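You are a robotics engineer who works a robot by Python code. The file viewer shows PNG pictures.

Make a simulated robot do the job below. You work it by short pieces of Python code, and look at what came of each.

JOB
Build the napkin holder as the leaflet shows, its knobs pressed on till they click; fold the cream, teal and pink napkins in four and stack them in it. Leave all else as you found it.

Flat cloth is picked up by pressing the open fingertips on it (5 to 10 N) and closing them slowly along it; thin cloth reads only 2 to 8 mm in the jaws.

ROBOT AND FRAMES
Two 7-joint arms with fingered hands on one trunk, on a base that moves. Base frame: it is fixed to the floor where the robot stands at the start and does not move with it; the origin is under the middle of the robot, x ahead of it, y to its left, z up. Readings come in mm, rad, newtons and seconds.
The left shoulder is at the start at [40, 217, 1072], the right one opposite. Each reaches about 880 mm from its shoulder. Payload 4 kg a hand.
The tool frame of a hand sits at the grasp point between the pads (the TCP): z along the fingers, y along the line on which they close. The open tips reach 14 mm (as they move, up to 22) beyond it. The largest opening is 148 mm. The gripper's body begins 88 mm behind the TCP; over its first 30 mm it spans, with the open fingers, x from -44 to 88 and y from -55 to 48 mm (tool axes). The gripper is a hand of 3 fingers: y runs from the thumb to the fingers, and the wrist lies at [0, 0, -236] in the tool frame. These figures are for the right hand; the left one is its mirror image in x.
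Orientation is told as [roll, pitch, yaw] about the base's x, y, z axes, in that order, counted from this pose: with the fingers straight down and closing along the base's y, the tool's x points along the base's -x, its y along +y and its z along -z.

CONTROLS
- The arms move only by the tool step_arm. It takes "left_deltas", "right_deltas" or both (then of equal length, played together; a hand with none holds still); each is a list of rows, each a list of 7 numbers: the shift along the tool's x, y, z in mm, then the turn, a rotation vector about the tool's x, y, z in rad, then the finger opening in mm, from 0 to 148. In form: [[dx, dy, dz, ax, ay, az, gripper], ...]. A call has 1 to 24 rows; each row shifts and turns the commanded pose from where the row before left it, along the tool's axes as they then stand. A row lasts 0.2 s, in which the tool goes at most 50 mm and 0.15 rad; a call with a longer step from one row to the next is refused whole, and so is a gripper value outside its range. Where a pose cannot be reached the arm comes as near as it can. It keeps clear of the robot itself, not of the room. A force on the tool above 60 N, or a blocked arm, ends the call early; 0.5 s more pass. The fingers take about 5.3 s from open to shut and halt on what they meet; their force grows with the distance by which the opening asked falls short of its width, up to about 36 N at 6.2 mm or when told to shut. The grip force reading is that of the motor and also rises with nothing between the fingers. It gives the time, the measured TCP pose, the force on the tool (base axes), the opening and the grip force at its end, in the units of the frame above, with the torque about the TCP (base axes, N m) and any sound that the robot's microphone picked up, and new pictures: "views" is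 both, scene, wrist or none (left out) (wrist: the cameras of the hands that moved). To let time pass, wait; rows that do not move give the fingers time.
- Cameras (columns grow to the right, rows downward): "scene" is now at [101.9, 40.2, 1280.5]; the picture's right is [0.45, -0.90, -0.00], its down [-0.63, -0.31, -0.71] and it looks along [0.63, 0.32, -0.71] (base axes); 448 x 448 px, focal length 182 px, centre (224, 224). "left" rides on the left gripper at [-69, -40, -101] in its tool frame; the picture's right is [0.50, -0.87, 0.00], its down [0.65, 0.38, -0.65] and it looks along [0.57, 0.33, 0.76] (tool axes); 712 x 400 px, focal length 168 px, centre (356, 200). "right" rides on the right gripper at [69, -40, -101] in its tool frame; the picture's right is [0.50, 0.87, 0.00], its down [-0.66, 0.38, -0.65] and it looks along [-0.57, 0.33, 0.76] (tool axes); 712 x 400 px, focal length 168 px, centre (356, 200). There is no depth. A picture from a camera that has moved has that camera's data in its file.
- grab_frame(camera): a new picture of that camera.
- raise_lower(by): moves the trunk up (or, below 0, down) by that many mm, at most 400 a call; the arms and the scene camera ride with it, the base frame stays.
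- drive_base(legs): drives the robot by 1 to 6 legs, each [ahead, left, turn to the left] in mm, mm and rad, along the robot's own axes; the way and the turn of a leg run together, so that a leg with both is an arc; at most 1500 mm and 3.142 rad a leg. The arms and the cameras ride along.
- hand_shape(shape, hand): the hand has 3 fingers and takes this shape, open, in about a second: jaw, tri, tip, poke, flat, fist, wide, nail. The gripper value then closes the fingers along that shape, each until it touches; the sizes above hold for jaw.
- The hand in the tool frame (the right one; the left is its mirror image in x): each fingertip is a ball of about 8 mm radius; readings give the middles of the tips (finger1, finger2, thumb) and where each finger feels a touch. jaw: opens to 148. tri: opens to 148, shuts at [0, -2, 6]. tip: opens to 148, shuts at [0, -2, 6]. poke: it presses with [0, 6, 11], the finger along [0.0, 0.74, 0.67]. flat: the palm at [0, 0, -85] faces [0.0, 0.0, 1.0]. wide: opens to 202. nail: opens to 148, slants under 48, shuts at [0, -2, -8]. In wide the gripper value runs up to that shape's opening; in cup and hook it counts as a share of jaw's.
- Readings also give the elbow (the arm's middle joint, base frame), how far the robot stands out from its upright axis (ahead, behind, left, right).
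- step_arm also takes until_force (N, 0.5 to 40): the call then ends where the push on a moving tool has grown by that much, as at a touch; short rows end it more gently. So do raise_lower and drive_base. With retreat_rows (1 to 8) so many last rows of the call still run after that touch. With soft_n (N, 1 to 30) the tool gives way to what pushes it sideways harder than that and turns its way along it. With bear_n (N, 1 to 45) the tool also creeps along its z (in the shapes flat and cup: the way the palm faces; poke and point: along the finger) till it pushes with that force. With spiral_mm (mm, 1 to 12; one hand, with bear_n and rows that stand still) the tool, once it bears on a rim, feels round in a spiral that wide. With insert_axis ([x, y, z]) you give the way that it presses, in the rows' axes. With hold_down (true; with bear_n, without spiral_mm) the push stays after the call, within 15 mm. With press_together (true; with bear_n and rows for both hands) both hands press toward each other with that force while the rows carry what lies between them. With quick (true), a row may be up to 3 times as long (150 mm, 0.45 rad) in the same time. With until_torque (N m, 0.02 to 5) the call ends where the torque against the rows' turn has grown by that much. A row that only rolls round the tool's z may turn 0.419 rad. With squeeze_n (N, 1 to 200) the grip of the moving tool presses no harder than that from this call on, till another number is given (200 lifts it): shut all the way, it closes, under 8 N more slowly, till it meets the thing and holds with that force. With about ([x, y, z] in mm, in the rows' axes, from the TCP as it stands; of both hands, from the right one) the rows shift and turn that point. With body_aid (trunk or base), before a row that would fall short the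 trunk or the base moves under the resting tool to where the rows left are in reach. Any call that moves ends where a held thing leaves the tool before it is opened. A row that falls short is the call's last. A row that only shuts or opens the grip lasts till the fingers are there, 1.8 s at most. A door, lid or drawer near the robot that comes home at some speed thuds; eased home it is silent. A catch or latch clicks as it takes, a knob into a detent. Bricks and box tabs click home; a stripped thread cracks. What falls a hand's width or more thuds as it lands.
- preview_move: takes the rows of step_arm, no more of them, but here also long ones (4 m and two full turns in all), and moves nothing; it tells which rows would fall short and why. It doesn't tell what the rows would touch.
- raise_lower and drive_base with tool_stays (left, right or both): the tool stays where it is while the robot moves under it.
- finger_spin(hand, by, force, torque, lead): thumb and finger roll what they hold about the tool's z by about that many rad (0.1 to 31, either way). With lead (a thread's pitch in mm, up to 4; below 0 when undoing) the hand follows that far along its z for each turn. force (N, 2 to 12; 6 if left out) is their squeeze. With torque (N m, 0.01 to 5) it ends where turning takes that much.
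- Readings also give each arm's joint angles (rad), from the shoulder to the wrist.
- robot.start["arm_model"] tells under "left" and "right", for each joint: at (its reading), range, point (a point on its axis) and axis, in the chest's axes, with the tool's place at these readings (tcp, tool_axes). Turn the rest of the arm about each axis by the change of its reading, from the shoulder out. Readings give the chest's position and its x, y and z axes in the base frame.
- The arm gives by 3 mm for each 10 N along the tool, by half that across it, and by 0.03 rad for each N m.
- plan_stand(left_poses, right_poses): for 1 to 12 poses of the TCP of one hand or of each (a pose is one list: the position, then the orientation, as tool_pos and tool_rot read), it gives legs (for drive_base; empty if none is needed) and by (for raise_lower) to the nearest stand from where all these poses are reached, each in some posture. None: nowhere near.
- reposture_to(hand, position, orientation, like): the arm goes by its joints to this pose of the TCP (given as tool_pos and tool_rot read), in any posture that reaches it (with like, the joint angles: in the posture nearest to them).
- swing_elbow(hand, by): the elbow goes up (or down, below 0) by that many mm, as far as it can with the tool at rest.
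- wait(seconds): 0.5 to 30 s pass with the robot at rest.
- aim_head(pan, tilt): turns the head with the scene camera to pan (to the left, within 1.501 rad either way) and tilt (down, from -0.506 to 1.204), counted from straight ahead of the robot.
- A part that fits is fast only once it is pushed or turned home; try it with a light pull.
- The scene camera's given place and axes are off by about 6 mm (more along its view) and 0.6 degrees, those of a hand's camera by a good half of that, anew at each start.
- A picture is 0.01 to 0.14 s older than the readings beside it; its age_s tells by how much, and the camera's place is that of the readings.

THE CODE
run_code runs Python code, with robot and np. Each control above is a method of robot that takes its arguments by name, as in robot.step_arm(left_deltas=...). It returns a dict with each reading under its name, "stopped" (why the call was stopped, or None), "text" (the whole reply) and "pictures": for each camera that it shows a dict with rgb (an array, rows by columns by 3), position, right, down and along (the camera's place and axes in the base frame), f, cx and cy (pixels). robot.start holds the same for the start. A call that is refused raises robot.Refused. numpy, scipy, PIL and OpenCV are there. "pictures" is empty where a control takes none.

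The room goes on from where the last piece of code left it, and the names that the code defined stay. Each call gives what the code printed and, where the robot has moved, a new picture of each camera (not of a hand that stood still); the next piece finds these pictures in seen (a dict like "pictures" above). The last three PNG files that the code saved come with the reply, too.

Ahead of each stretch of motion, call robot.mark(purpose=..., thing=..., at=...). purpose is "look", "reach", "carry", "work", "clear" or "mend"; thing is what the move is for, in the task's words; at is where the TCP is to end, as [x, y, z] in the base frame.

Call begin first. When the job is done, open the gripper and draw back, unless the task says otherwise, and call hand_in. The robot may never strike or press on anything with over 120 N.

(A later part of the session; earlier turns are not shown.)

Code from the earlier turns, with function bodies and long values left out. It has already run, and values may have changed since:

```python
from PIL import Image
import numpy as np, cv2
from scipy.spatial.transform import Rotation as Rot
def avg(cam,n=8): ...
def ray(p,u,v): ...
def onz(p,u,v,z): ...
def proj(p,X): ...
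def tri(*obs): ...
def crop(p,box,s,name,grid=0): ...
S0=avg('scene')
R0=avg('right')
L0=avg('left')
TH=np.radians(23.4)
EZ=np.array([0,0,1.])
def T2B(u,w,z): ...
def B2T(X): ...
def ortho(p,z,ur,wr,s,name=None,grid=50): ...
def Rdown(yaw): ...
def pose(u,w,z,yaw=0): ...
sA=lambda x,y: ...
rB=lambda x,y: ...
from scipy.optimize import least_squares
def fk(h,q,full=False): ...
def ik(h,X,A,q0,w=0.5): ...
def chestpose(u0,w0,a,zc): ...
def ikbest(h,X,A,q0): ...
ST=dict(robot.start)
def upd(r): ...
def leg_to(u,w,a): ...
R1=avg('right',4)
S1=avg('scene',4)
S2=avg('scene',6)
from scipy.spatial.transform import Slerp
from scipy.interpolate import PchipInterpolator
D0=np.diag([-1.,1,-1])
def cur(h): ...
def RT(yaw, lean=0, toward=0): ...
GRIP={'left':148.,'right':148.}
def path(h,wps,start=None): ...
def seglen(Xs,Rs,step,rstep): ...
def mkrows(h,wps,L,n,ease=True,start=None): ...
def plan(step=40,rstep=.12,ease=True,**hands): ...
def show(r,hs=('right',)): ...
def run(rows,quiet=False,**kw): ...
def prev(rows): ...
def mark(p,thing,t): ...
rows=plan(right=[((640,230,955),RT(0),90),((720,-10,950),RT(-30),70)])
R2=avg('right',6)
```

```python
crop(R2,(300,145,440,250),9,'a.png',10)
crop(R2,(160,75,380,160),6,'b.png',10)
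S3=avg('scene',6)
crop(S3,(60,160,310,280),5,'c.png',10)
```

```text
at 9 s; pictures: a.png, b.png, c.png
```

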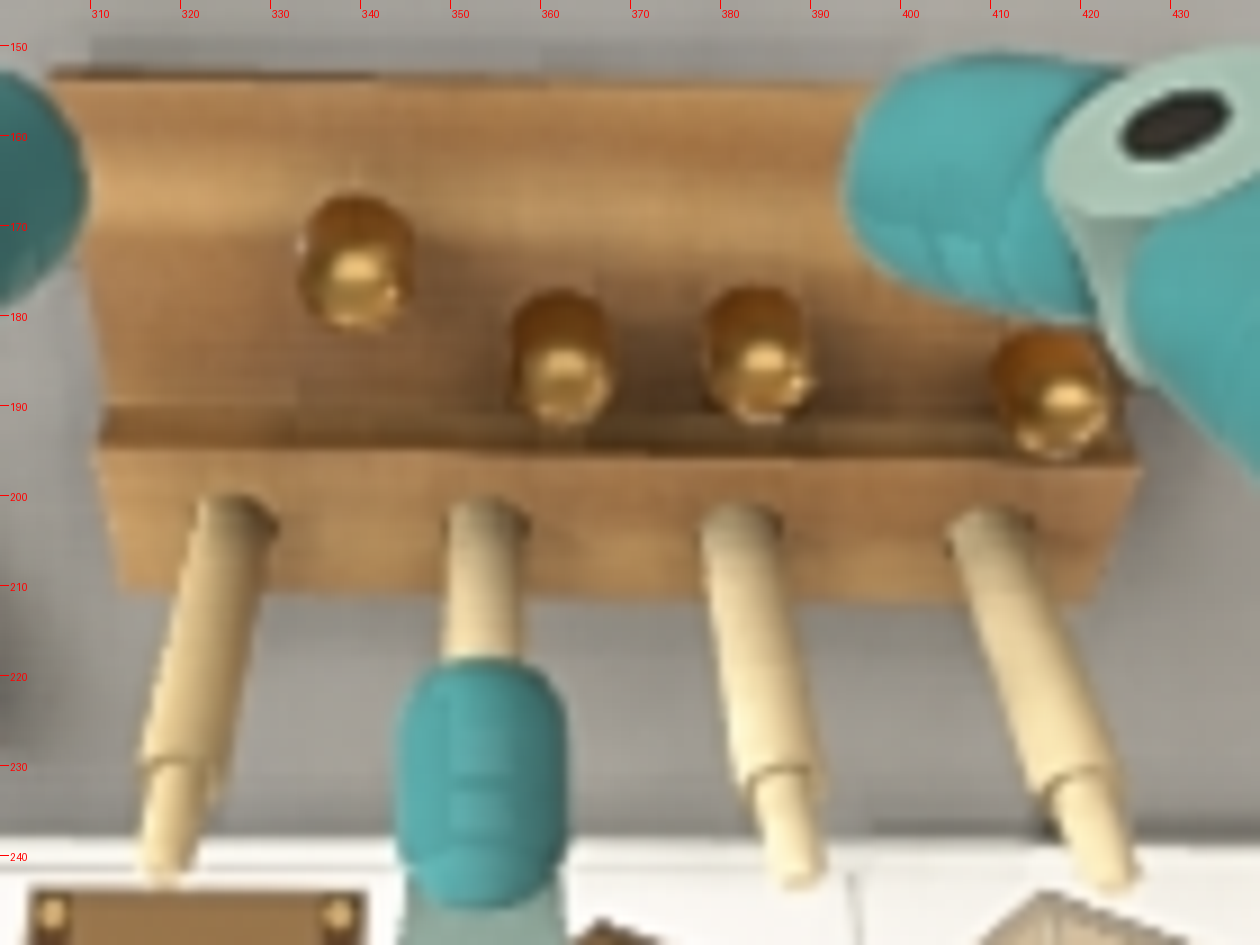

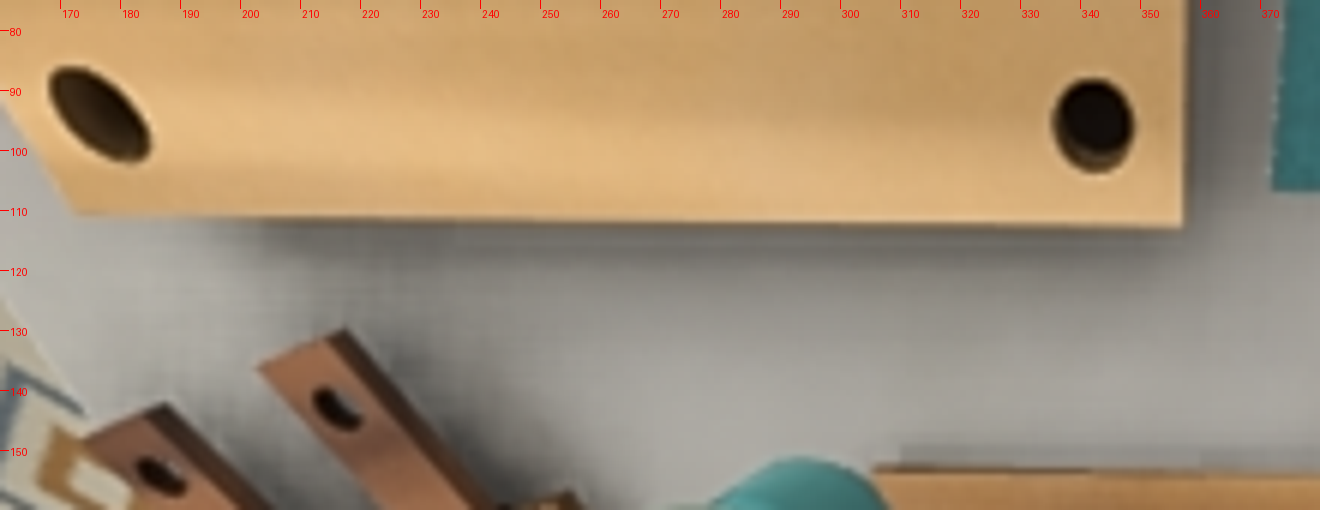

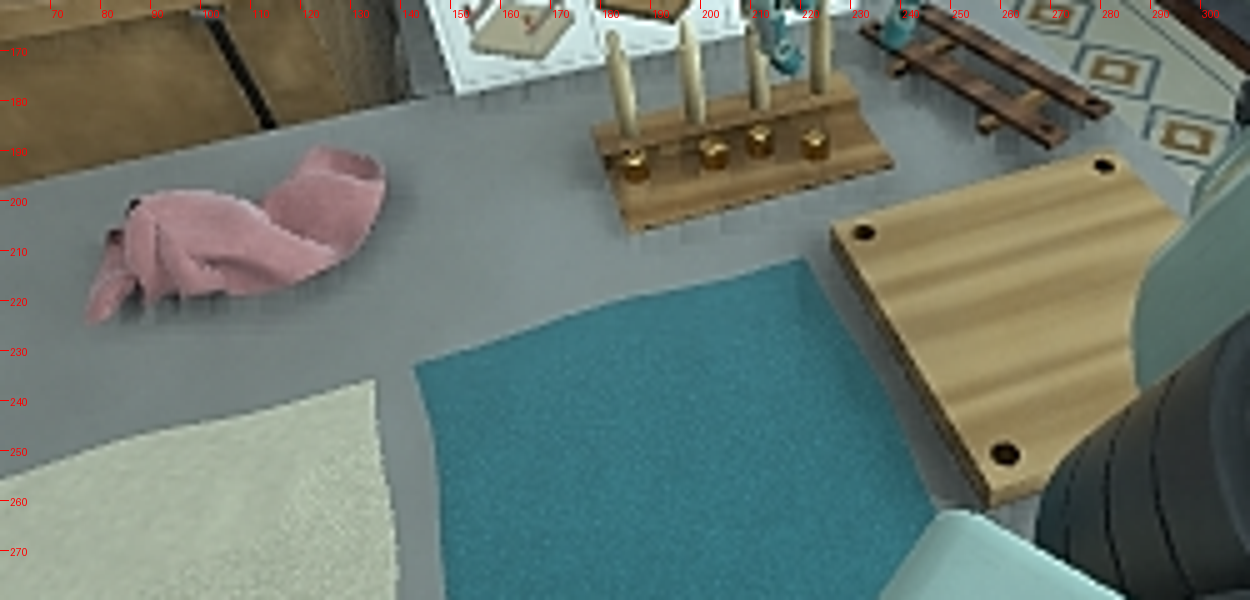

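```python
for p in (S0,S1,S2,S3): p['cam']='scene'
for p in (R0,R1,R2): p['cam']='right'
L0['cam']='left'
OBS={}
def ob(n,p,u,v,s=0.5): OBS.setdefault(n,[]).append((p,u,v,s))
CAL={c:np.zeros(6) for c in('scene','right','left')}
def cal(p,c=None):
    c=CAL[p['cam']] if c is None else c
    M=np.array([p['right'],p['down'],p['along']]).T
    U,_,V=np.linalg.svd(M);M=U@V
    M2=M@Rot.from_rotvec(c[3:]).as_matrix()
    q=dict(p);q['position']=p['position']+M@c[:3];q['right'],q['down'],q['along']=M2.T;return q
def bundle(extra=None,verbose=True):
    names=[n for n in OBS if len(OBS[n])>1];cams=list(CAL)
    x0=np.r_[np.zeros(18),np.concatenate([tri(*[(p,u,v) for p,u,v,s in OBS[n]])[0] for n in names])]
    def f(x):
        C={c:x[6*i:6*i+6] for i,c in enumerate(cams)};res=[];cache={}
        for c in cams:
            k=1.7 if c=='scene' else 1; res+=list(C[c][:3]/(2.5*k))+list(C[c][3:]/(0.005*k))
        PT={n:x[18+3*j:21+3*j] for j,n in enumerate(names)}
        for n in names:
            for p,u,v,s in OBS[n]:
                if id(p) not in cache: cache[id(p)]=cal(p,C[p['cam']])
                res+=list((proj(cache[id(p)],PT[n])-[u,v])/s)
        if extra: res+=extra(PT,C)
        return np.array(res)
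    r=least_squares(f,x0,loss='soft_l1',x_scale='jac')
    for i,c in enumerate(cams): CAL[c]=r.x[6*i:6*i+6]
    PT={n:r.x[18+3*j:21+3*j] for j,n in enumerate(names)}
    if verbose:
        for c in cams: print(c,CAL[c][:3],np.degrees(CAL[c][3:]))
        for n in names: print(n,B2T(PT[n]),[round(float(np.linalg.norm(proj(cal(p),PT[n])-[u,v])),1) for p,u,v,s in OBS[n]])
    return PT
def blob(p,u,v,r=10,frac=0.5):
    # centroid of a dark hole near (u,v)
    g=p['rgb'][...,0].astype(float);u0,v0=int(u)-r,int(v)-r
    w=cv2.resize(g[v0:v0+2*r+1,u0:u0+2*r+1],None,fx=8,fy=8,interpolation=cv2.INTER_CUBIC)
    hi=np.percentile(w,75);lo=w.min();m=(w<lo+(hi-lo)*(frac+0.15)).astype(np.uint8)
    n,lab,st,ce=cv2.connectedComponentsWithStats(m);k=lab[int((v-v0)*8),int((u-u0)*8)]
    return u0+(ce[k][0]+.5)/8,v0+(ce[k][1]+.5)/8
for n,l in dict(hNL=[(S0,237.3,255.5,5),(R0,415.2,192.8,8),(S3,261,250.7,5)],hNR=[(S0,305.8,258.8,5),(R0,302,182,8)],
  hFL=[(S0,237.6,211.5,4),(R0,387.8,253.4,5),(S3,232.8,206.4,4),(R2,342.2,95.7,13)],hFR=[(S0,291.3,213.1,3),(R0,308.8,248.2,5),(S3,280.8,193,3),(R2,176.7,94,14)]).items():
    for p,u,v,rr in l:
        b=blob(p,u,v,rr);print(n,np.round(b,1),(u,v));ob(n,p,*b,0.35)
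a9=lambda x,y:(300+x/9,145+y/9); c5=lambda x,y:(60+x/5,160+y/5)
for n,l in dict(p1=[(S0,sA(318,685)),(R0,rB(1100,558)),(R2,a9(1113,872)),(S3,c5(613,38))],p2=[(S0,sA(462,685)),(R0,rB(958,548)),(R2,a9(800,868))],p3=[(S0,sA(607,690)),(R0,rB(812,547))],p4=[(S0,sA(757,697)),(R2,a9(161,865))],
   tealFR=[(S0,(908/4,90+493/4)),(R2,(160+1272/6,75+190/6)),(S3,c5(804,258))],bFL=[(S0,(930/4,90+476/4)),(R2,(160+1184/6,75+229/6)),(S3,c5(831,225)),(R0,(240+764/5,120+688/5))],
   rAn=[(S0,(170+924/8,100+832/8)),(R0,rB(277,120)),(R2,(160+337/6,75+409/6))],rBn=[(S0,(170+1024/8,100+820/8)),(R0,rB(118,134)),(R2,(160+160/6,75+475/6))],
   rAf=[(S0,(170+755/8,100+628/8)),(R0,rB(440,355)),(R2,(220+354/5,220+33/5))],rBf=[(S0,(170+842/8,100+611/8)),(R0,rB(315,365)),(R2,(220+243/5,220+61/5))]).items():
    for p,uv in l: ob(n,p,*uv,0.6)
PT=bundle()
```

```text
hNL [237.4 255.6] (237.3, 255.5)
hNL [415.2 193.1] (415.2, 192.8)
hNL [261.1 250.9] (261, 250.7)
hNR [305.9 258.8] (305.8, 258.8)
hNR [302.1 181.9] (302, 182)
hFL [237.8 211.7] (237.6, 211.5)
hFL [388.  253.6] (387.8, 253.4)
hFL [232.8 206.6] (232.8, 206.4)
hFL [342.3  95.8] (342.2, 95.7)
hFR [291.8 213.6] (291.3, 213.1)
hFR [308.9 248.4] (308.8, 248.2)
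hFR [280.8 193.3] (280.8, 193)
hFR [176.7  94.1] (176.7, 94)
scene [-1.35 -2.26 -1.15] [0.26 0.16 0.35]
right [ 0.33 -0.51  0.36] [ 0.05 -0.09  0.22]
left [ 0.  0. -0.] [ 0. -0. -0.]
hNL [461.44 -27.44 791.26] [0.2, 0.1, 0.1]
hNR [ 457.62 -246.15  792.94] [0.1, 0.0]
hFL [681.52 -29.81 790.04] [0.2, 0.2, 0.1, 0.0]
hFR [ 679.39 -249.64  790.05] [0.1, 0.1, 0.1, 0.0]
p1 [882.36 103.92 879.82] [0.2, 0.3, 0.0, 0.3]
p2 [883.17  44.73 878.54] [0.4, 0.1, 0.1]
p3 [883.6  -15.55 879.57] [0.0, 0.0]
p4 [882.7  -77.37 878.02] [0.1, 0.0]
tealFR [700.31  13.08 762.52] [0.3, 0.2, 0.2]
bFL [703.14  -9.65 787.87] [0.5, 0.1, 0.3, 0.2]
rAn [ 748.32 -238.4   784.36] [0.2, 0.0, 0.0]
rBn [ 767.57 -299.66  783.13] [0.7, 0.0, 0.2]
rAf [ 955.19 -170.1   784.8 ] [0.1, 0.2, 0.1]
rBf [ 976.05 -230.51  784.96] [0.5, 0.2, 0.1]
at 9 s; pictures: none, as the robot has not moved
```

```python
for w in (-77,-16):
    rows=plan(right=[((883,w,908),None,44),((883,w,845),None,44),((883,w,900),None,44)]);prev(rows)
c=np.array(ST['chest position']);Rc=np.array(ST['chest axes']).T
print(Rc)
```

```text
preview 9 rows: every row is in reach
right fingertips at the last pose, as now bent (base frame): [[806.0, 305.0, 893.0], [880.0, 296.0, 893.0], [836.0, 237.0, 893.0]]
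preview 8 rows: every row is in reach
right fingertips at the last pose, as now bent (base frame): [[782.0, 361.0, 894.0], [856.0, 352.0, 894.0], [812.0, 293.0, 894.0]]
[[ 0.57 -0.82  0.  ]
 [ 0.82  0.57  0.  ]
 [-0.    0.    1.  ]]
at 9 s; pictures: scene
```

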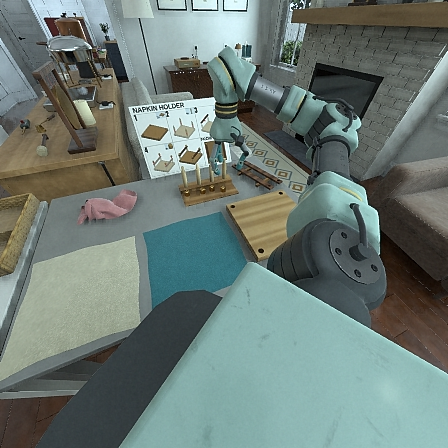

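```python
def pic(cam,n=5):
    p=avg(cam,n);p['cam']=cam;p['tool']=cur(cam) if cam!='scene' else None;return p
def over(p,box,s,name,pts=(),circles=(),grid=10):
    crop(p,box,s,name,grid)
    from PIL import ImageDraw
    I=Image.open(name);d=ImageDraw.Draw(I);q=cal(p)
    for X in pts:
        x,y=(proj(q,X)-box[:2])*s;d.line([(x-5,y),(x+5,y)],fill=(255,0,0));d.line([(x,y-5),(x,y+5)],fill=(255,0,0))
    for c in circles:
        X,r_=c[:2];A=c[2] if len(c)>2 else np.eye(3)
        a=np.linspace(0,2*np.pi,25);uv=(proj(q,X+r_*(np.outer(np.cos(a),A[:,0])+np.outer(np.sin(a),A[:,1])))-box[:2])*s
        for x,y in uv: d.ellipse([x-1,y-1,x+1,y+1],fill=(255,0,255))
    I.save(name)
mark('reach','post',(883,-77,845))
r=run(plan(right=[((883,-77,905),RT(-30),42)]))
R3=pic('right')
X,R=cur('right');tips=[X+R@np.array(t) for t in ST['right_fingertips']]
over(R3,(290,110,460,250),7,'a.png',pts=tips,circles=[(PT[n],5) for n in('p1','p2','p3','p4')])
print(ST['right_fingertips'])
```

```text
right T [882.85 -76.95 904.3 ] rpy [  0.4    0.23 -29.87] F [-0.66 -0.26 -0.1 ] M [0.09, -0.09, 0.01] gap 40.0 gf 0.0 q [1.744, 1.03, -1.611, 0.585, -2.32, 2.1, 1.489]
t 10.7 stopped None ["right joints allow a turn about the tool's z of: [1.571, -4.538]"]
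[[24.6, 14.0, 6.2], [-24.4, 13.2, 6.3], [0.1, -28.7, 5.1]]
at 11 s; pictures: scene, right, a.png
```

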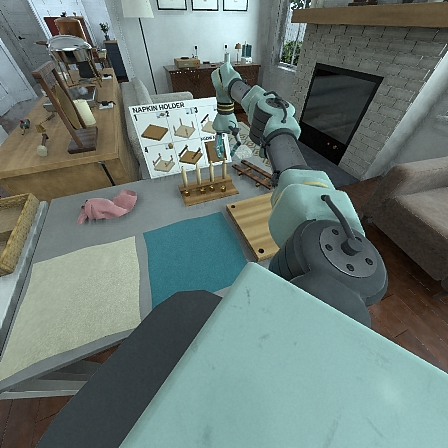

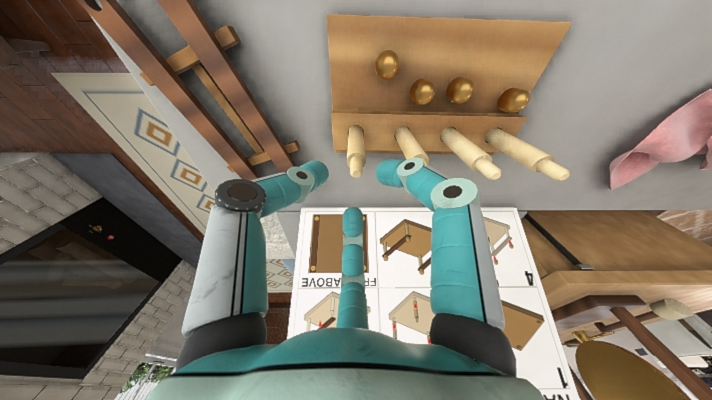

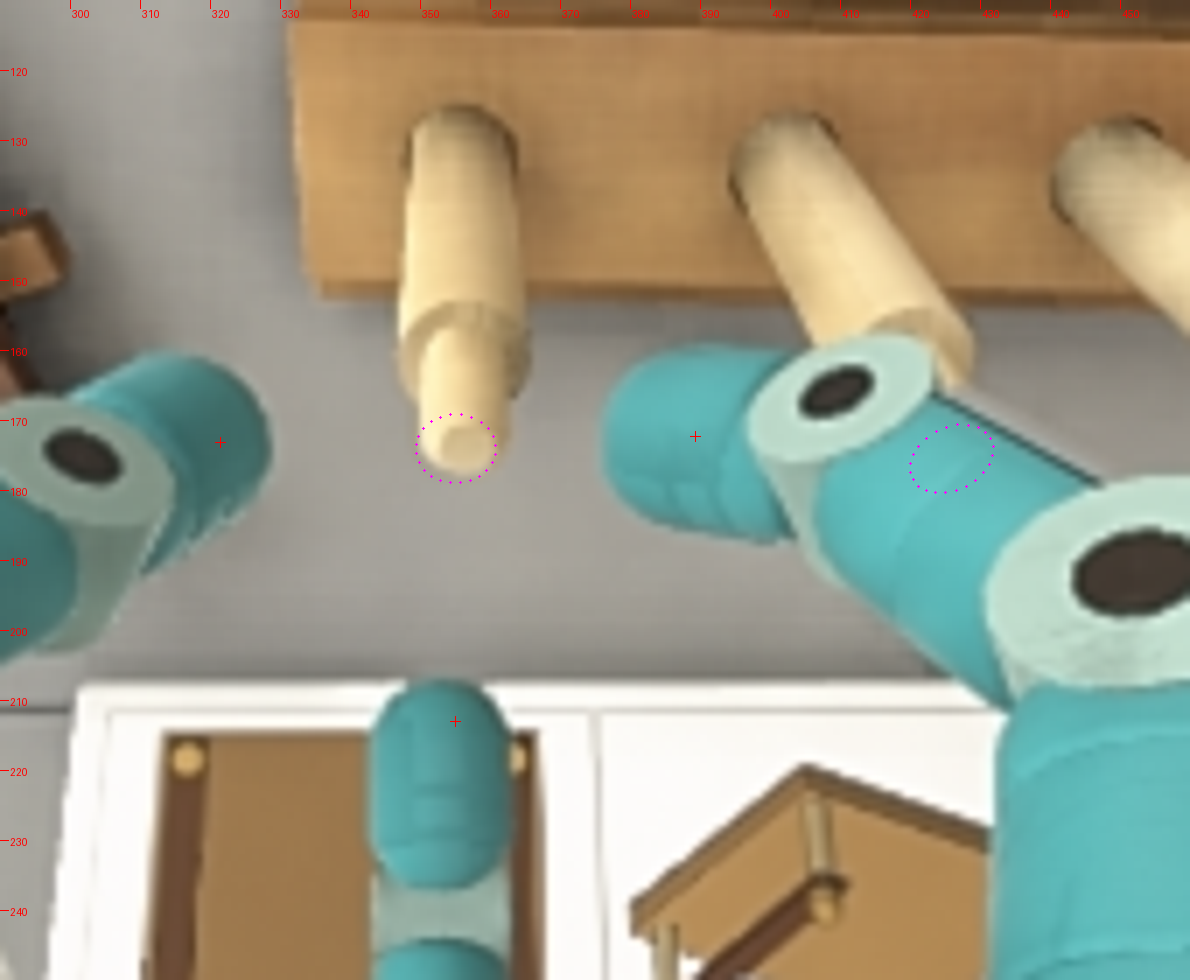

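```python
crop(R3,(320,10,600,190),5,'a.png',10)
ob('p4',R3,356.3,173.6,.4)
TIPOBS=[(R3,tips[0],317.3,172.3,1.5,1.5),(R3,tips[1],353,215,0.6,2.5),(R3,tips[2],387.5,171.5,1.5,1.5)]
def extra(PT,C):
    res=[]
    for p,X,u,v,su,sv in TIPOBS: res+=list((proj(cal(p,C[p['cam']]),X)-[u,v])/[su,sv])
    hs=[PT[n] for n in('hNL','hNR','hFL','hFR')]
    res+=[(h[2]-PT['bFL'][2])/0.3 for h in hs]
    return res
PT=bundle(extra)
```

```text
scene [-2.9  -1.24 -1.47] [0.42 0.14 0.38]
right [ 2.   -0.1  -1.05] [-0.02 -0.06  0.2 ]
left [ 0. -0. -0.] [ 0.  0. -0.]
hNL [461.8  -25.31 791.7 ] [0.3, 0.2, 0.2]
hNR [ 459.15 -245.21  791.66] [0.0, 0.0]
hFL [681.22 -28.01 791.68] [0.2, 0.2, 0.1, 0.1]
hFR [ 679.21 -247.67  791.66] [0.1, 0.1, 0.1, 0.0]
p1 [881.16 105.47 882.06] [0.1, 0.2, 0.1, 0.3]
p2 [881.58  46.32 880.98] [0.4, 0.1, 0.1]
p3 [881.75 -13.86 882.05] [0.0, 0.0]
p4 [880.58 -74.69 881.06] [0.2, 0.2, 0.1]
tealFR [699.94  14.81 764.52] [0.3, 0.2, 0.2]
bFL [702.08  -7.91 791.66] [0.7, 0.2, 0.3, 0.3]
rAn [ 748.09 -236.45  786.01] [0.1, 0.1, 0.1]
rBn [ 767.39 -297.69  784.78] [0.8, 0.1, 0.2]
rAf [ 954.53 -168.01  786.95] [0.1, 0.2, 0.2]
rBf [ 975.53 -228.4   787.02] [0.5, 0.2, 0.1]
at 11 s; pictures: a.png
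```

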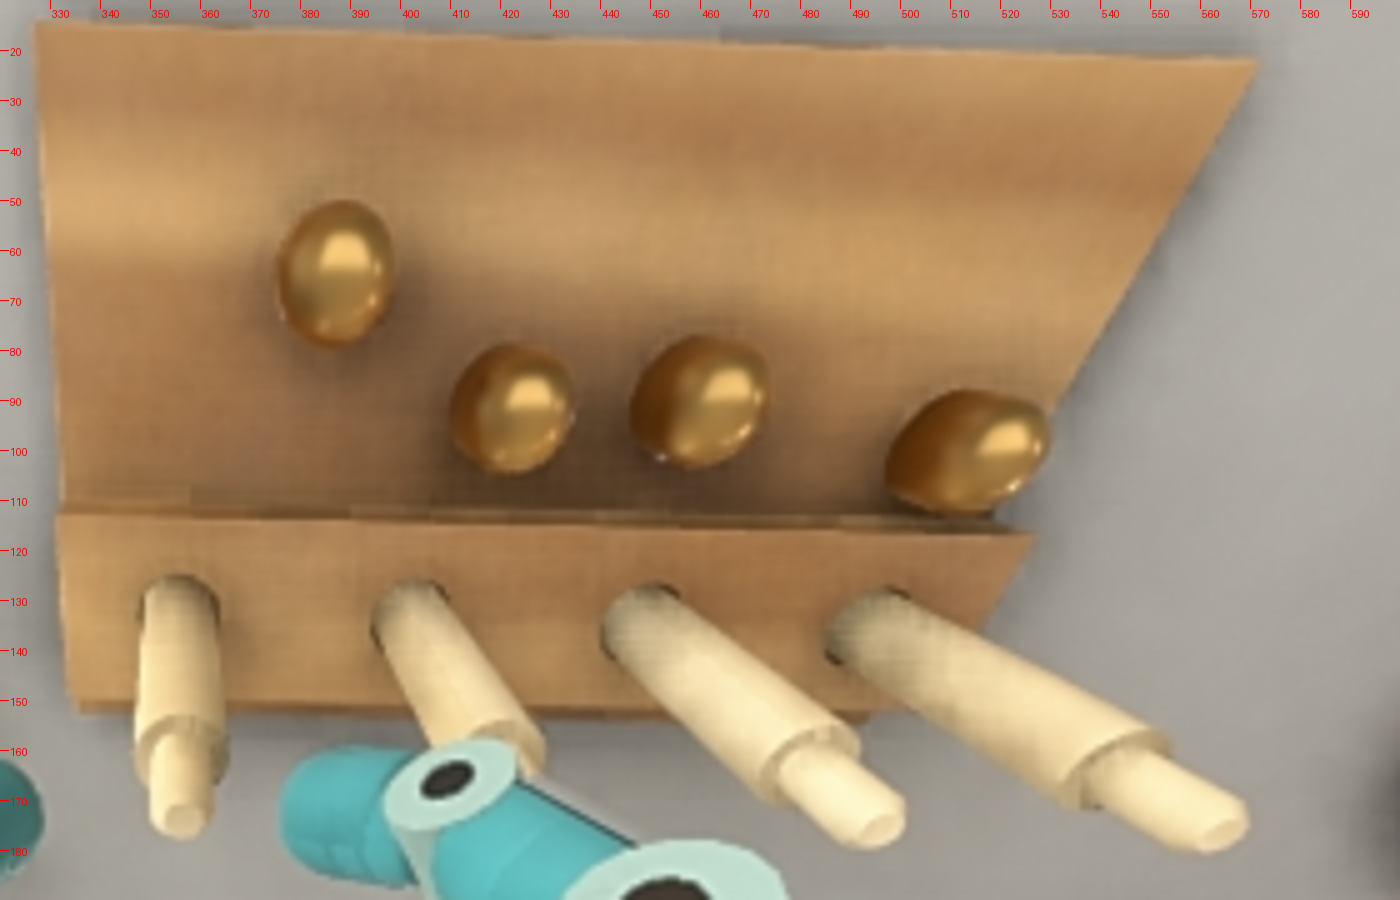

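```python
def zon(p,u,v,X):
    o,d=ray(cal(p),u,v);t=((X[:2]-o[:2])@d[:2])/(d[:2]@d[:2]);return (o+t*d)[2]
print('shoulder z',zon(R3,356.3,160.5,PT['p4']),'rack top',zon(R3,355.8,132.5,PT['p4']))
def still(h,g,n=1,**kw):
    return run({h+'_deltas':[[0,0,0,0,0,0,g]]*n},**kw)
r=run(plan(right=[((880.8,-74.8,885),RT(-30),42),((880.8,-74.8,850),RT(-30),36)],step=22))
r=still('right',0,1,views='wrist')
print(r['text'])
```

```text
shoulder z 857.5270732434406 rack top 780.6609490266582
right T [881.26 -75.83 849.7 ] rpy [ -0.23   0.11 -30.39] F [-0.21 -0.24  0.6 ] M [0.06, 0.0, 0.01] gap 35.2 gf 0.1 q [1.595, 1.063, -1.538, 0.66, -2.255, 1.972, 1.613]
t 11.9 stopped None ["right joints allow a turn about the tool's z of: [1.396, -4.538]"]
right T [881.1  -75.21 849.9 ] rpy [ -0.23   0.11 -30.39] F [-0.28 -0.64 -0.2 ] M [0.12, 0.0, 0.01] gap 12.2 gf 35.8 q [1.595, 1.063, -1.538, 0.663, -2.255, 1.972, 1.614]
t 13.5 stopped None ['left_mean force: [0.39, -0.37, 0.52]', 'right_mean force: [0.07, -0.25, 0.23]', 'right_touch: [[9.2, 6.6, 5.2], [-8.0, 6.3, 5.4], [0.0, -5.0, 5.4]]', "right joints allow a turn about the tool's z of: [1.396, -4.538]"]
clock: 13.5
left_tool_pos: [-356.7, 726.7, 1005.3]
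left_tool_rot: [0.0, 0.0, 0.97]
left_contact_force: [0.3, -0.4, 0.5]
left_mean force: [0.39, -0.37, 0.52]
left_moment: [0.08, 0.04, -0.01]
left_finger_gap: 147.8
left_finger_force: 0.1
left_shape: jaw
left_fingertips: [[-71.6, 41.5, 5.7], [70.8, 40.9, 6.1], [-0.7, -81.9, 5.9]]
left_joint angles: [1.84, 0.377, 1.134, 1.916, -1.119, -2.248, -0.009]
left_elbow: [-91.0, 754.0, 1172.0]
right_tool_pos: [838.5, 280.9, 849.9]
right_tool_rot: [-0.004, 0.002, -0.122]
right_contact_force: [0.0, -0.7, -0.2]
right_mean force: [0.07, -0.25, 0.23]
right_moment: [0.12, 0.0, 0.01]
right_finger_gap: 12.2
right_finger_force: 35.8
right_shape: jaw
right_fingertips: [[12.4, 8.8, 4.6], [-12.9, 7.5, 5.5], [-0.4, -9.2, 5.1]]
right_touch: [[9.2, 6.6, 5.2], [-8.0, 6.3, 5.4], [0.0, -5.0, 5.4]]
right_joint angles: [1.595, 1.063, -1.538, 0.663, -2.255, 1.972, 1.614]
right_elbow: [586.0, 154.0, 1078.0]
right joints allow a turn about the tool's z of: [1.396, -4.538]
trunk travel left (down, up): [-241.0, 264.0]
robot x, y, heading: [17.2, 249.9, 0.97]
stands out: [550.0, 280.0, 630.0, 720.0]
chest position: [21.4, 251.3, 1071.0]
chest axes: [[0.5662, 0.8243, -0.0038], [-0.8243, 0.5662, 0.0007], [0.0027, 0.0028, 1.0]]
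head pan, tilt: [-0.949, 0.848]
at 14 s; pictures: scene, right
```

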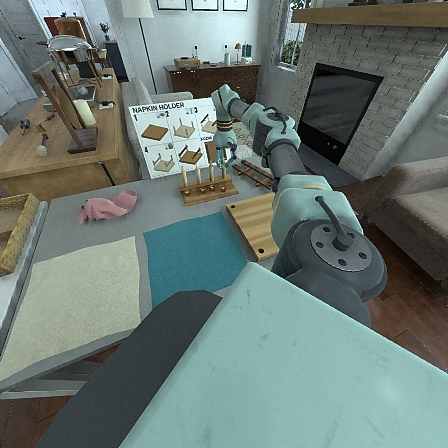

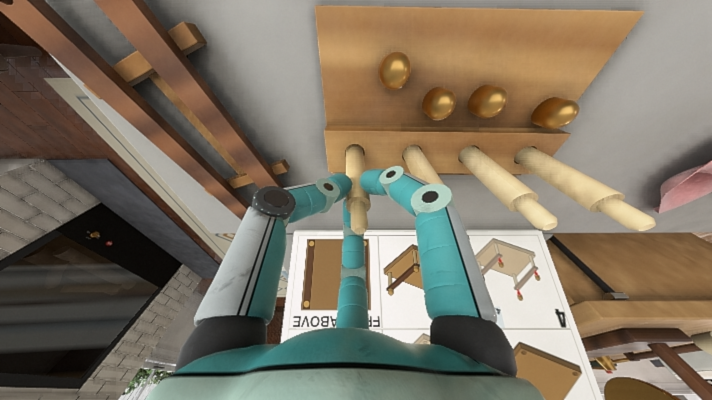

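```python
R4=pic('right')
X,R=cur('right');tips=[X+R@np.array(t) for t in ST['right_fingertips']]
p4=PT['p4']
over(R4,(300,120,420,250),8,'a.png',pts=tips,circles=[(p4,3),(np.r_[p4[:2],858],7.5),(np.r_[p4[:2],783],8.5)])
over(R4,(300,0,680,250),3,'b.png',circles=[(PT[n],3) for n in('p1','p2','p3','p4')])
```

```text
at 14 s; pictures: a.png, b.png
```

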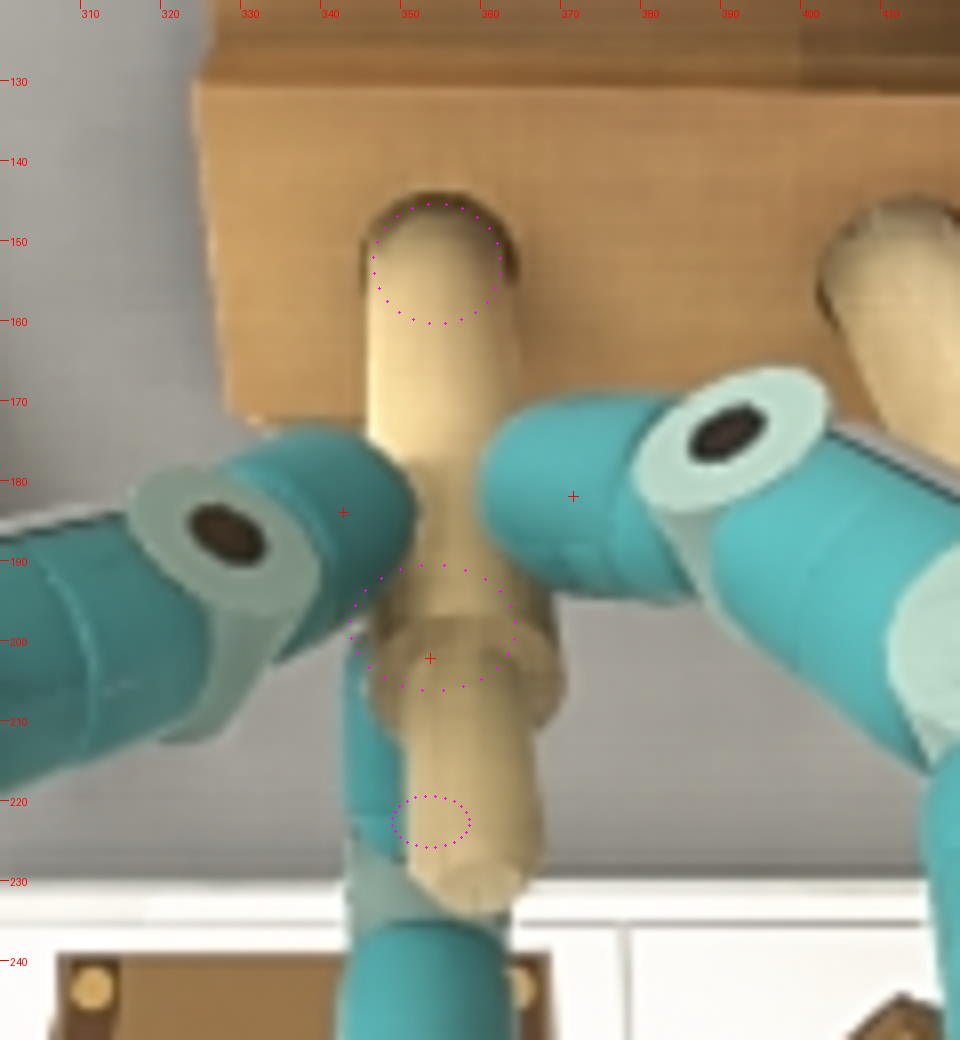

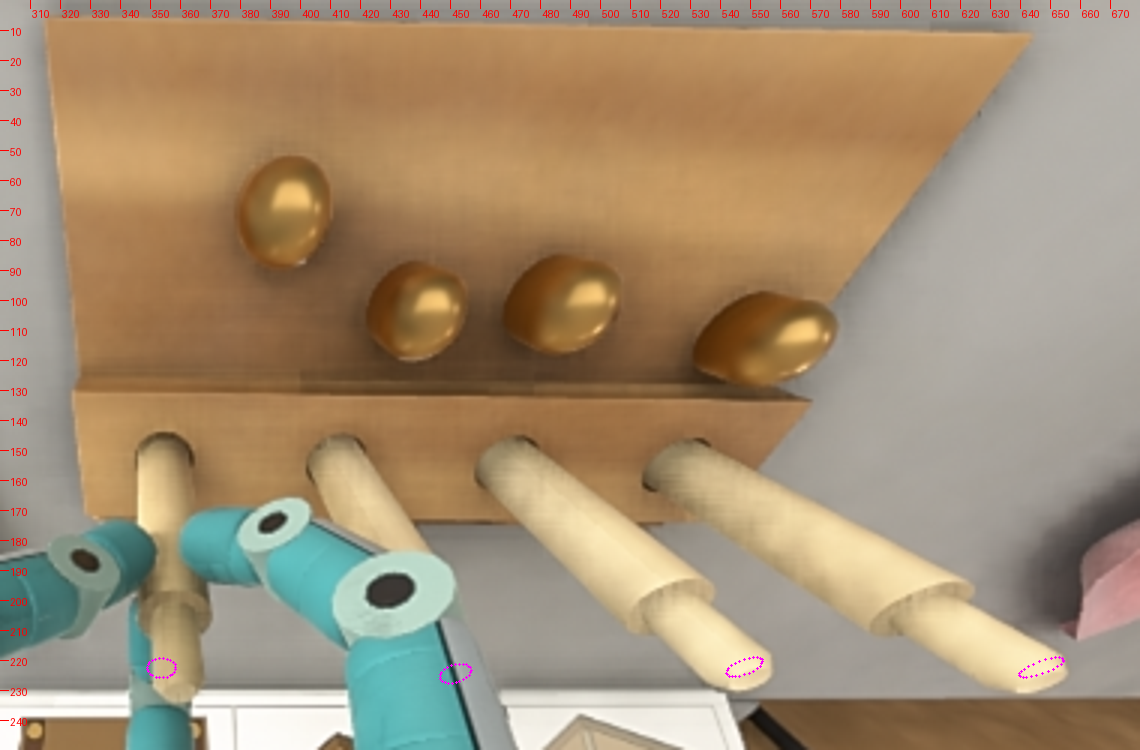

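```python
ob('p2',R3,495.4,176.6,.4);ob('p1',R3,564.2,177,.4)
ob('rackFL',R3,320+1035/5,10+535/5,.5);ob('rackFL',R4,300+812/3,401/3,.6);ob('rackFL',R2,*a9(1143,465),.5)
ob('rackFR',R3,320+56/5,10+515/5,.5);ob('rackFR',R4,300+192/8,120+83/8,.5);ob('rackFR',R2,*a9(95,447),.5)
ob('trayNL',R3,320+1259/5,10+60/5,.5);ob('trayNL',R4,300+1032/3,35/3,.6)
ob('trayNR',R3,320+34/5,10+23/5,.5);ob('trayNR',R4,300+46/3,20/3,.6);ob('trayNR',R2,*a9(48,76),.6)
PT=bundle(extra)
q=cal(R4);X,R=R4['tool']
top=onz(q,359.5,231.3,PT['p4'][2]);bot=onz(q,354.8,153.5,PT['rackFR'][2])
print(B2T(top),B2T(bot),R.T@(top-X),R.T@(bot-X))
mark('carry','post',(679,-248,855))
r=run(plan(right=[((881.1,-75.3,875),None),((878,-78,900),None),((790,-160,912),None),((690,-240,905),RT(-30))],step=30))
R5=pic('right')
over(R5,(290,110,420,250),7,'a.png',circles=[(PT['hFR'],9)])
```

```text
scene [-2.01 -0.93 -2.28] [0.5  0.08 0.34]
right [ 2.23 -0.39 -0.94] [-0.17 -0.15  0.1 ]
left [ 0.  0. -0.] [ 0. -0. -0.]
hNL [461.82 -25.83 792.39] [0.2, 0.2, 0.1]
hNR [ 459.49 -245.43  792.37] [0.0, 0.0]
hFL [681.59 -28.3  792.39] [0.1, 0.3, 0.2, 0.1]
hFR [ 679.78 -247.83  792.38] [0.1, 0.2, 0.0, 0.1]
p1 [883.8  106.26 882.66] [0.2, 0.1, 1.2, 0.5, 0.2]
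p2 [883.98  46.98 881.44] [0.4, 0.1, 1.0, 0.1]
p3 [882.5  -13.66 882.99] [0.0, 0.0]
p4 [880.01 -74.71 882.15] [0.2, 0.1, 0.0]
tealFR [700.33  14.38 765.16] [0.4, 0.2, 0.2]
bFL [702.38  -8.24 792.37] [0.7, 0.2, 0.3, 0.3]
rAn [ 748.52 -236.45  787.08] [0.1, 0.1, 0.1]
rBn [ 767.86 -297.68  785.98] [0.8, 0.2, 0.1]
rAf [ 954.12 -167.82  788.76] [0.1, 0.3, 0.2]
rBf [ 975.29 -228.17  788.87] [0.5, 0.2, 0.1]
rackFL [861.59 135.62 784.53] [0.4, 0.2, 0.4]
rackFR [ 856.07 -103.7   785.93] [0.2, 0.2, 0.4]
trayNL [779.81 135.67 769.54] [0.0, 0.0]
trayNR [ 774.99 -101.86  768.08] [0.1, 0.1, 0.1]
[887.52 -71.07 882.15] [879.71 -74.66 785.93] [ -3.38   6.69 -32.29] [ 1.34  0.03 63.97]
right T [ 688.65 -240.69  905.1 ] rpy [ -0.    -0.23 -29.87] F [ 0.5  -0.11 -0.6 ] M [-0.01, 0.09, 0.0] gap 12.2 gf 36.1 q [1.84, 1.778, -1.518, 1.468, -2.569, 2.391, 1.422]
t 16.0 stopped None ['right_touch: [[9.3, 6.1, 4.9], [-8.2, 5.7, 5.5], [0.1, -5.2, 5.2]]', "right joints allow a turn about the tool's z of: [1.745, -4.712]"]
at 16 s; pictures: scene, right, a.png
```

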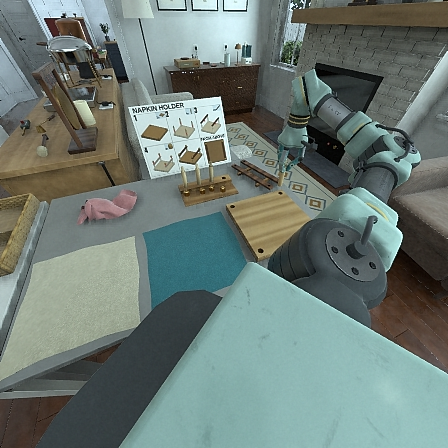

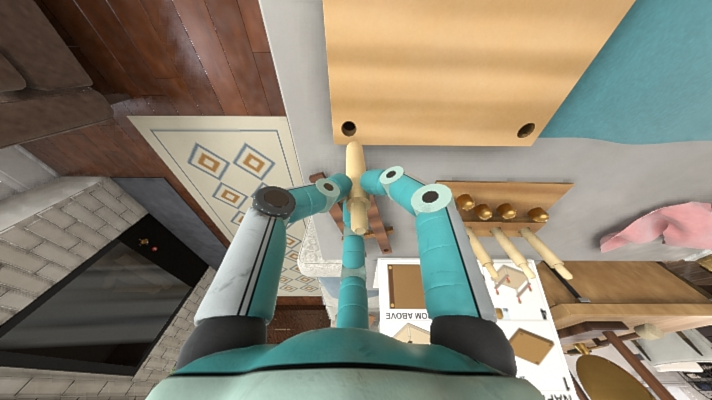

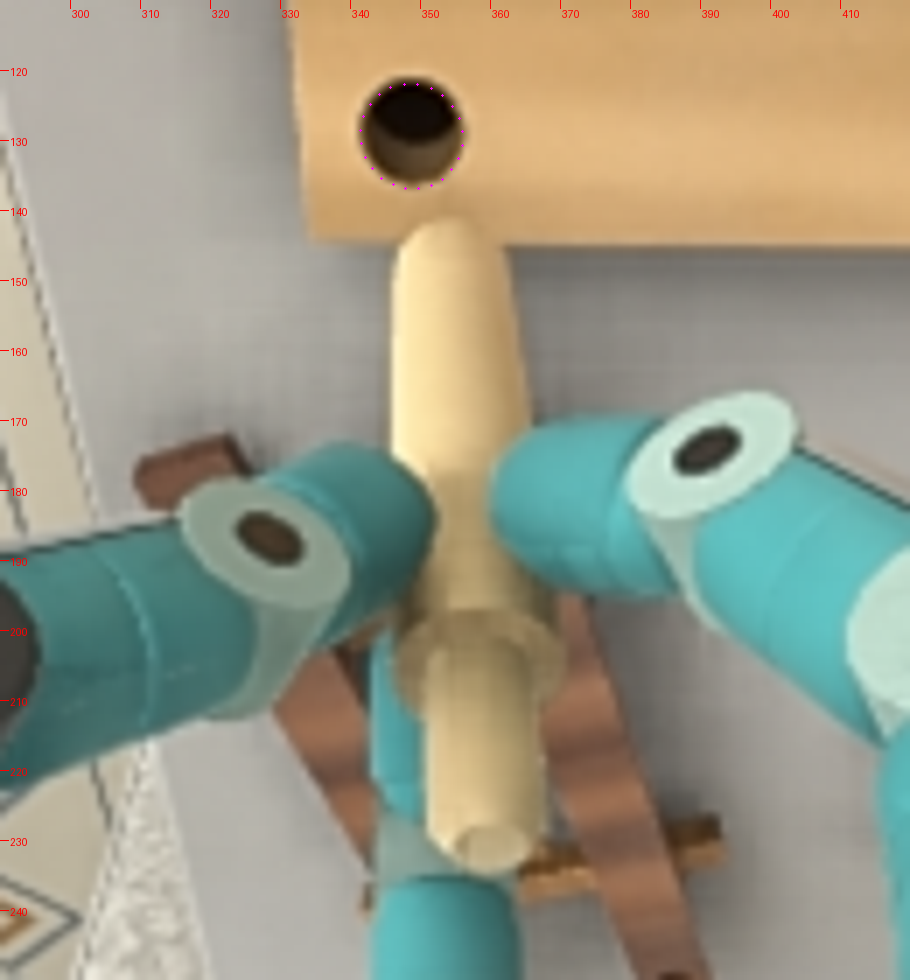

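```python
ob('hFR',R5,*blob(R5,349,128.5,12),0.3);ob('hFL',R5,*blob(R5,526,130,14),0.4)
PT=bundle(extra,False)
pa=np.array([-3.38,6.69,-32.29]);pb=np.array([1.34,0.03,63.97]);ax=(pb-pa)/np.linalg.norm(pb-pa)
def basis(z):
    x=np.cross([0,1,0],z);x/=np.linalg.norm(x);return np.array([x,np.cross(z,x),z]).T
def postover(p,pa,ax,name,more=()):
    X,R=p['tool'];B=R@basis(ax)
    over(p,(320,115,400,245),8,name,circles=[(X+R@(pa+ax*l),rr,B) for l,rr in[(0,3),(24,8.8),(80,8.8),(114,7.5)]]+list(more))
postover(R5,pa,ax,'a.png')
print(B2T(PT['hFR']),B2T(PT['hFL']),ST['right_fingertips'],pa+ax*37.5)
```

```text
[ 679.31 -247.62  791.59] [681.5  -28.06 791.67] [[12.4, 8.8, 4.6], [-11.5, 8.4, 5.4], [-0.4, -9.2, 5.1]] [-1.55  4.1   5.08]
at 16 s; pictures: a.png
```

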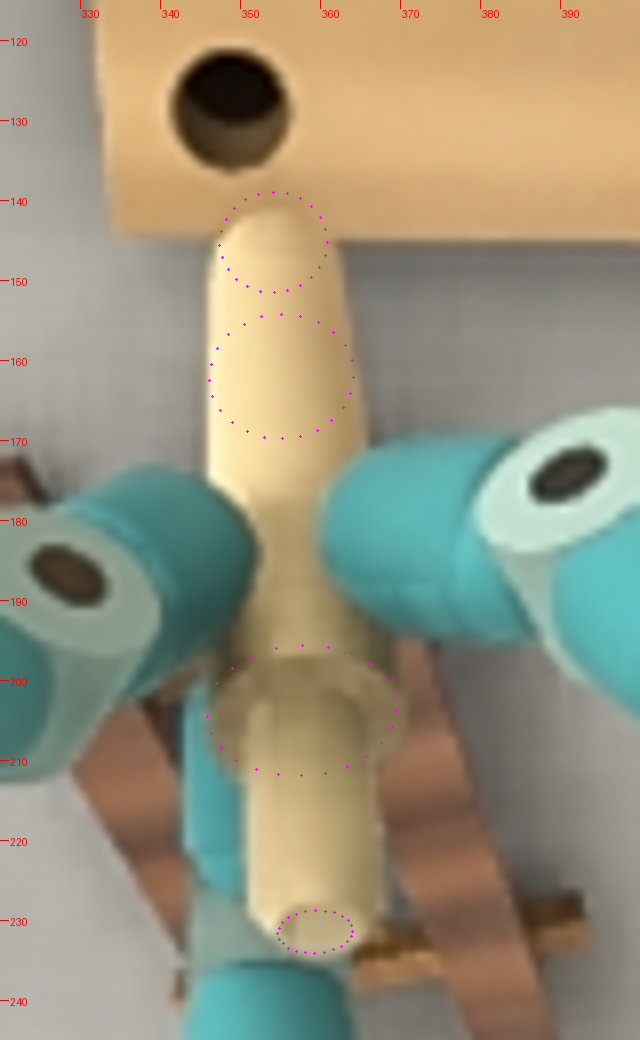

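```python
def upright(R,ax):
    a=R@ax;v=np.cross(a,-EZ);s=np.linalg.norm(v)
    return Rot.from_rotvec(v/max(s,1e-9)*np.arcsin(s)).as_matrix()@R
ax=np.array([0.032,-0.066,1]);ax/=np.linalg.norm(ax);foot=np.array([1.85,-1.0,81])
Rp=upright(RT(-30),ax);H=PT['hFR']
tgt=B2T(H+EZ*5-Rp@foot);print(tgt)
r=run(plan(right=[(tuple(tgt),Rp)],step=15,rstep=.04))
R6=pic('right');X,R=R6['tool'];print('foot',B2T(X+R@foot),'axis',B2T(R@ax)*57.3)
postover(R6,foot-ax*113,ax,'a.png',[(H,9)])
crop(R6,(330,125,380,175),16,'b.png',10)
```

```text
[ 676.5 -251.   877.5]
right T [ 677.6  -250.62  877.1 ] rpy [  4.01  -1.6  -29.87] F [ 0.46 -0.96 -0.2 ] M [0.12, 0.13, 0.02] gap 12.2 gf 36.1 q [1.876, 1.873, -1.602, 1.518, -2.414, 2.189, 1.525]
t 17.1 stopped None ['right_touch: [[8.7, 6.4, 5.1], [-9.9, 6.3, 4.9], [-0.5, -5.6, 5.1]]', "right joints allow a turn about the tool's z of: [1.745, -4.712]"]
foot [ 680.28 -246.78  796.21] axis [ -0.08   0.32 -57.3 ]
at 17 s; pictures: scene, right, a.png, b.png
```

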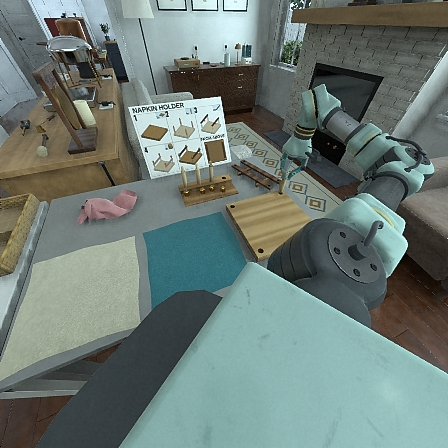

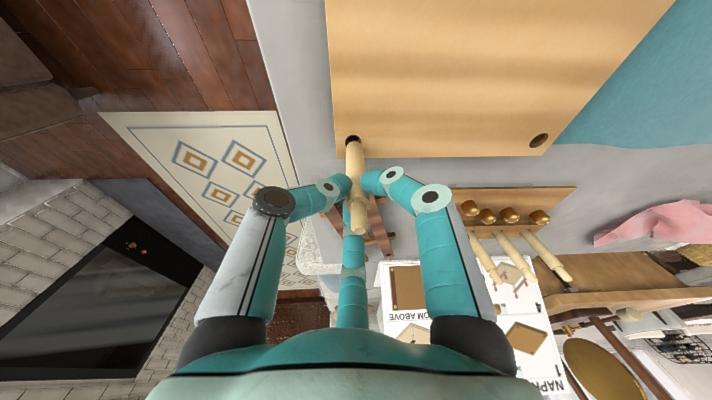

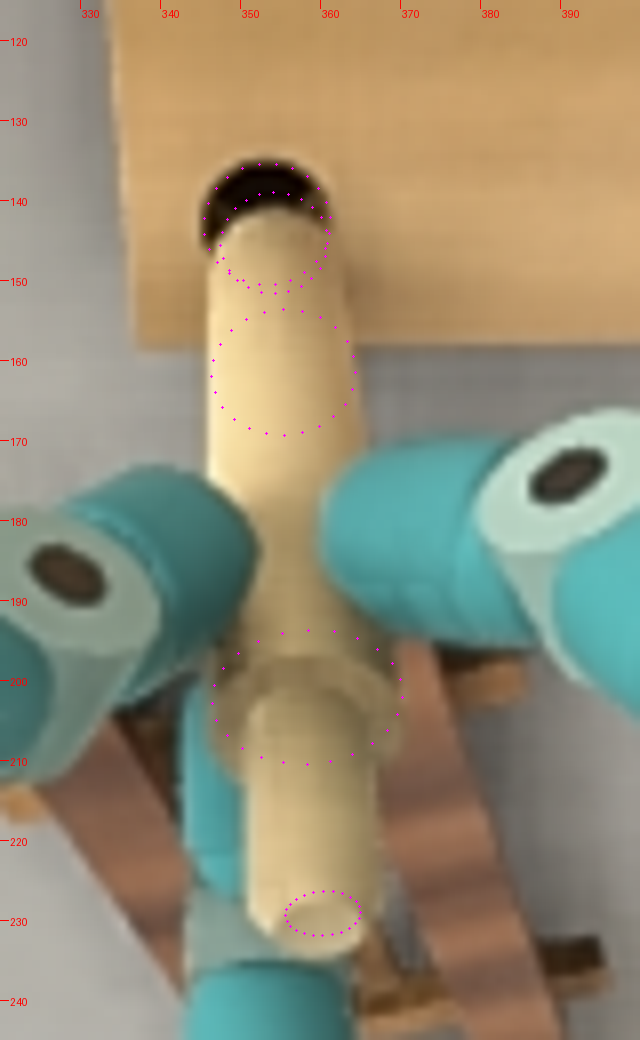

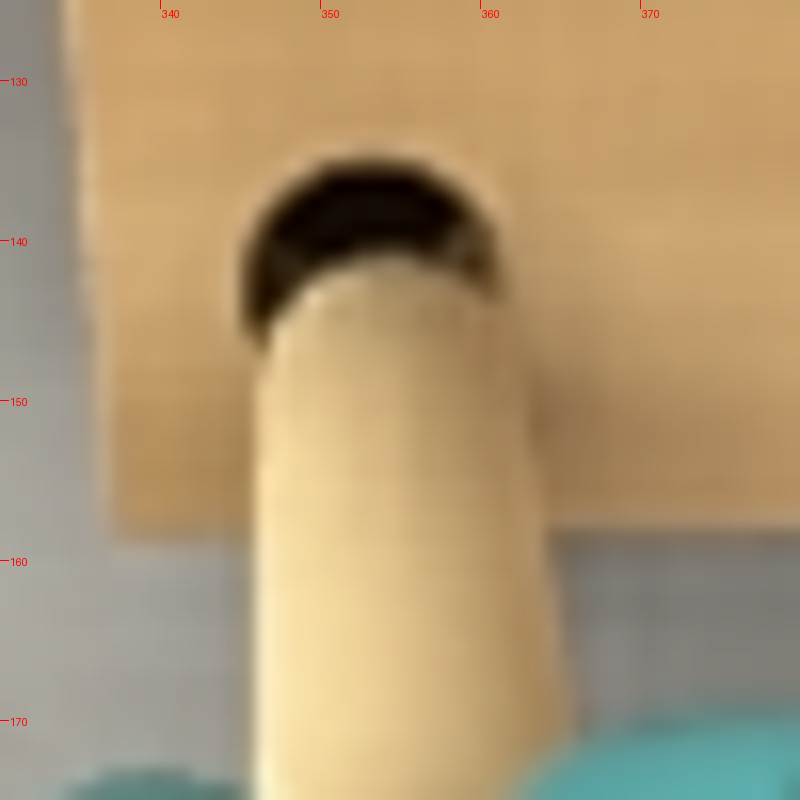

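```python
def rel(h,ds,g=None,R=None):
    X,R0_=cur(h);R=R0_ if R is None else R
    return {h+'_deltas':[[float(x) for x in R.T@T2B(*d)]+[0,0,0,GRIP[h] if g is None else g] for d in ds]}
mark('work','post',(676.5,-251.5,855))
r=run(rel('right',[(-1,-.9,-2)]+[(0,0,-4)]*8),until_force=8,views='wrist')
X,R=cur('right');print('foot',B2T(X+R@foot))
```

```text
right T [ 676.4  -250.86  869.2 ] rpy [  4.01  -1.6  -29.99] F [-0.53 -0.21  1.8 ] M [0.12, 0.01, 0.01] gap 12.2 gf 36.3 q [1.881, 1.88, -1.628, 1.524, -2.391, 2.154, 1.546]
t 18.6 stopped stopped in row 5 (right hand): the force on the tool changed by as much as was asked; the commanded pose now lies on the row's line, as far along as the tool got ['right_touch: [[8.8, 6.5, 5.3], [-8.6, 5.6, 5.2], [0.2, -5.4, 5.0]]', "right joints allow a turn about the tool's z of: [1.745, -4.712]", "stopped in row 5 (right hand): the force on the tool changed by as much as was asked; the commanded pose now lies on the row's line, as far along as the tool got"]
foot [ 679.09 -247.03  788.31]
at 19 s; pictures: scene, right
```

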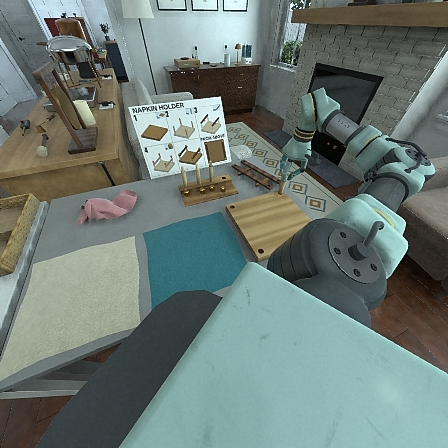

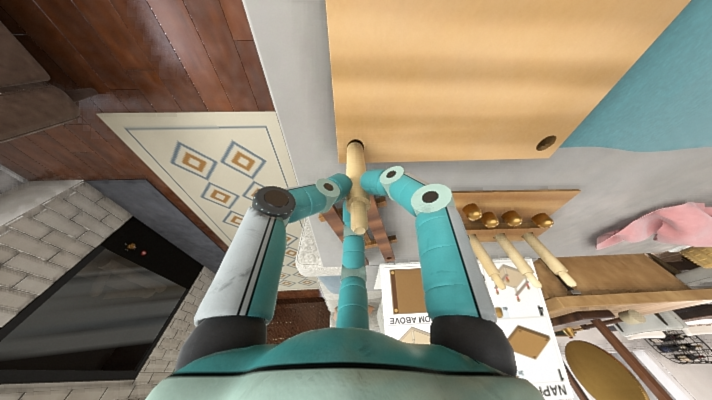

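```python
R7=pic('right')
postover(R7,foot-ax*113,ax,'a.png',[(H,9)])
crop(R7,(330,125,380,175),16,'b.png',10)
```

```text
at 19 s; pictures: a.png, b.png
```

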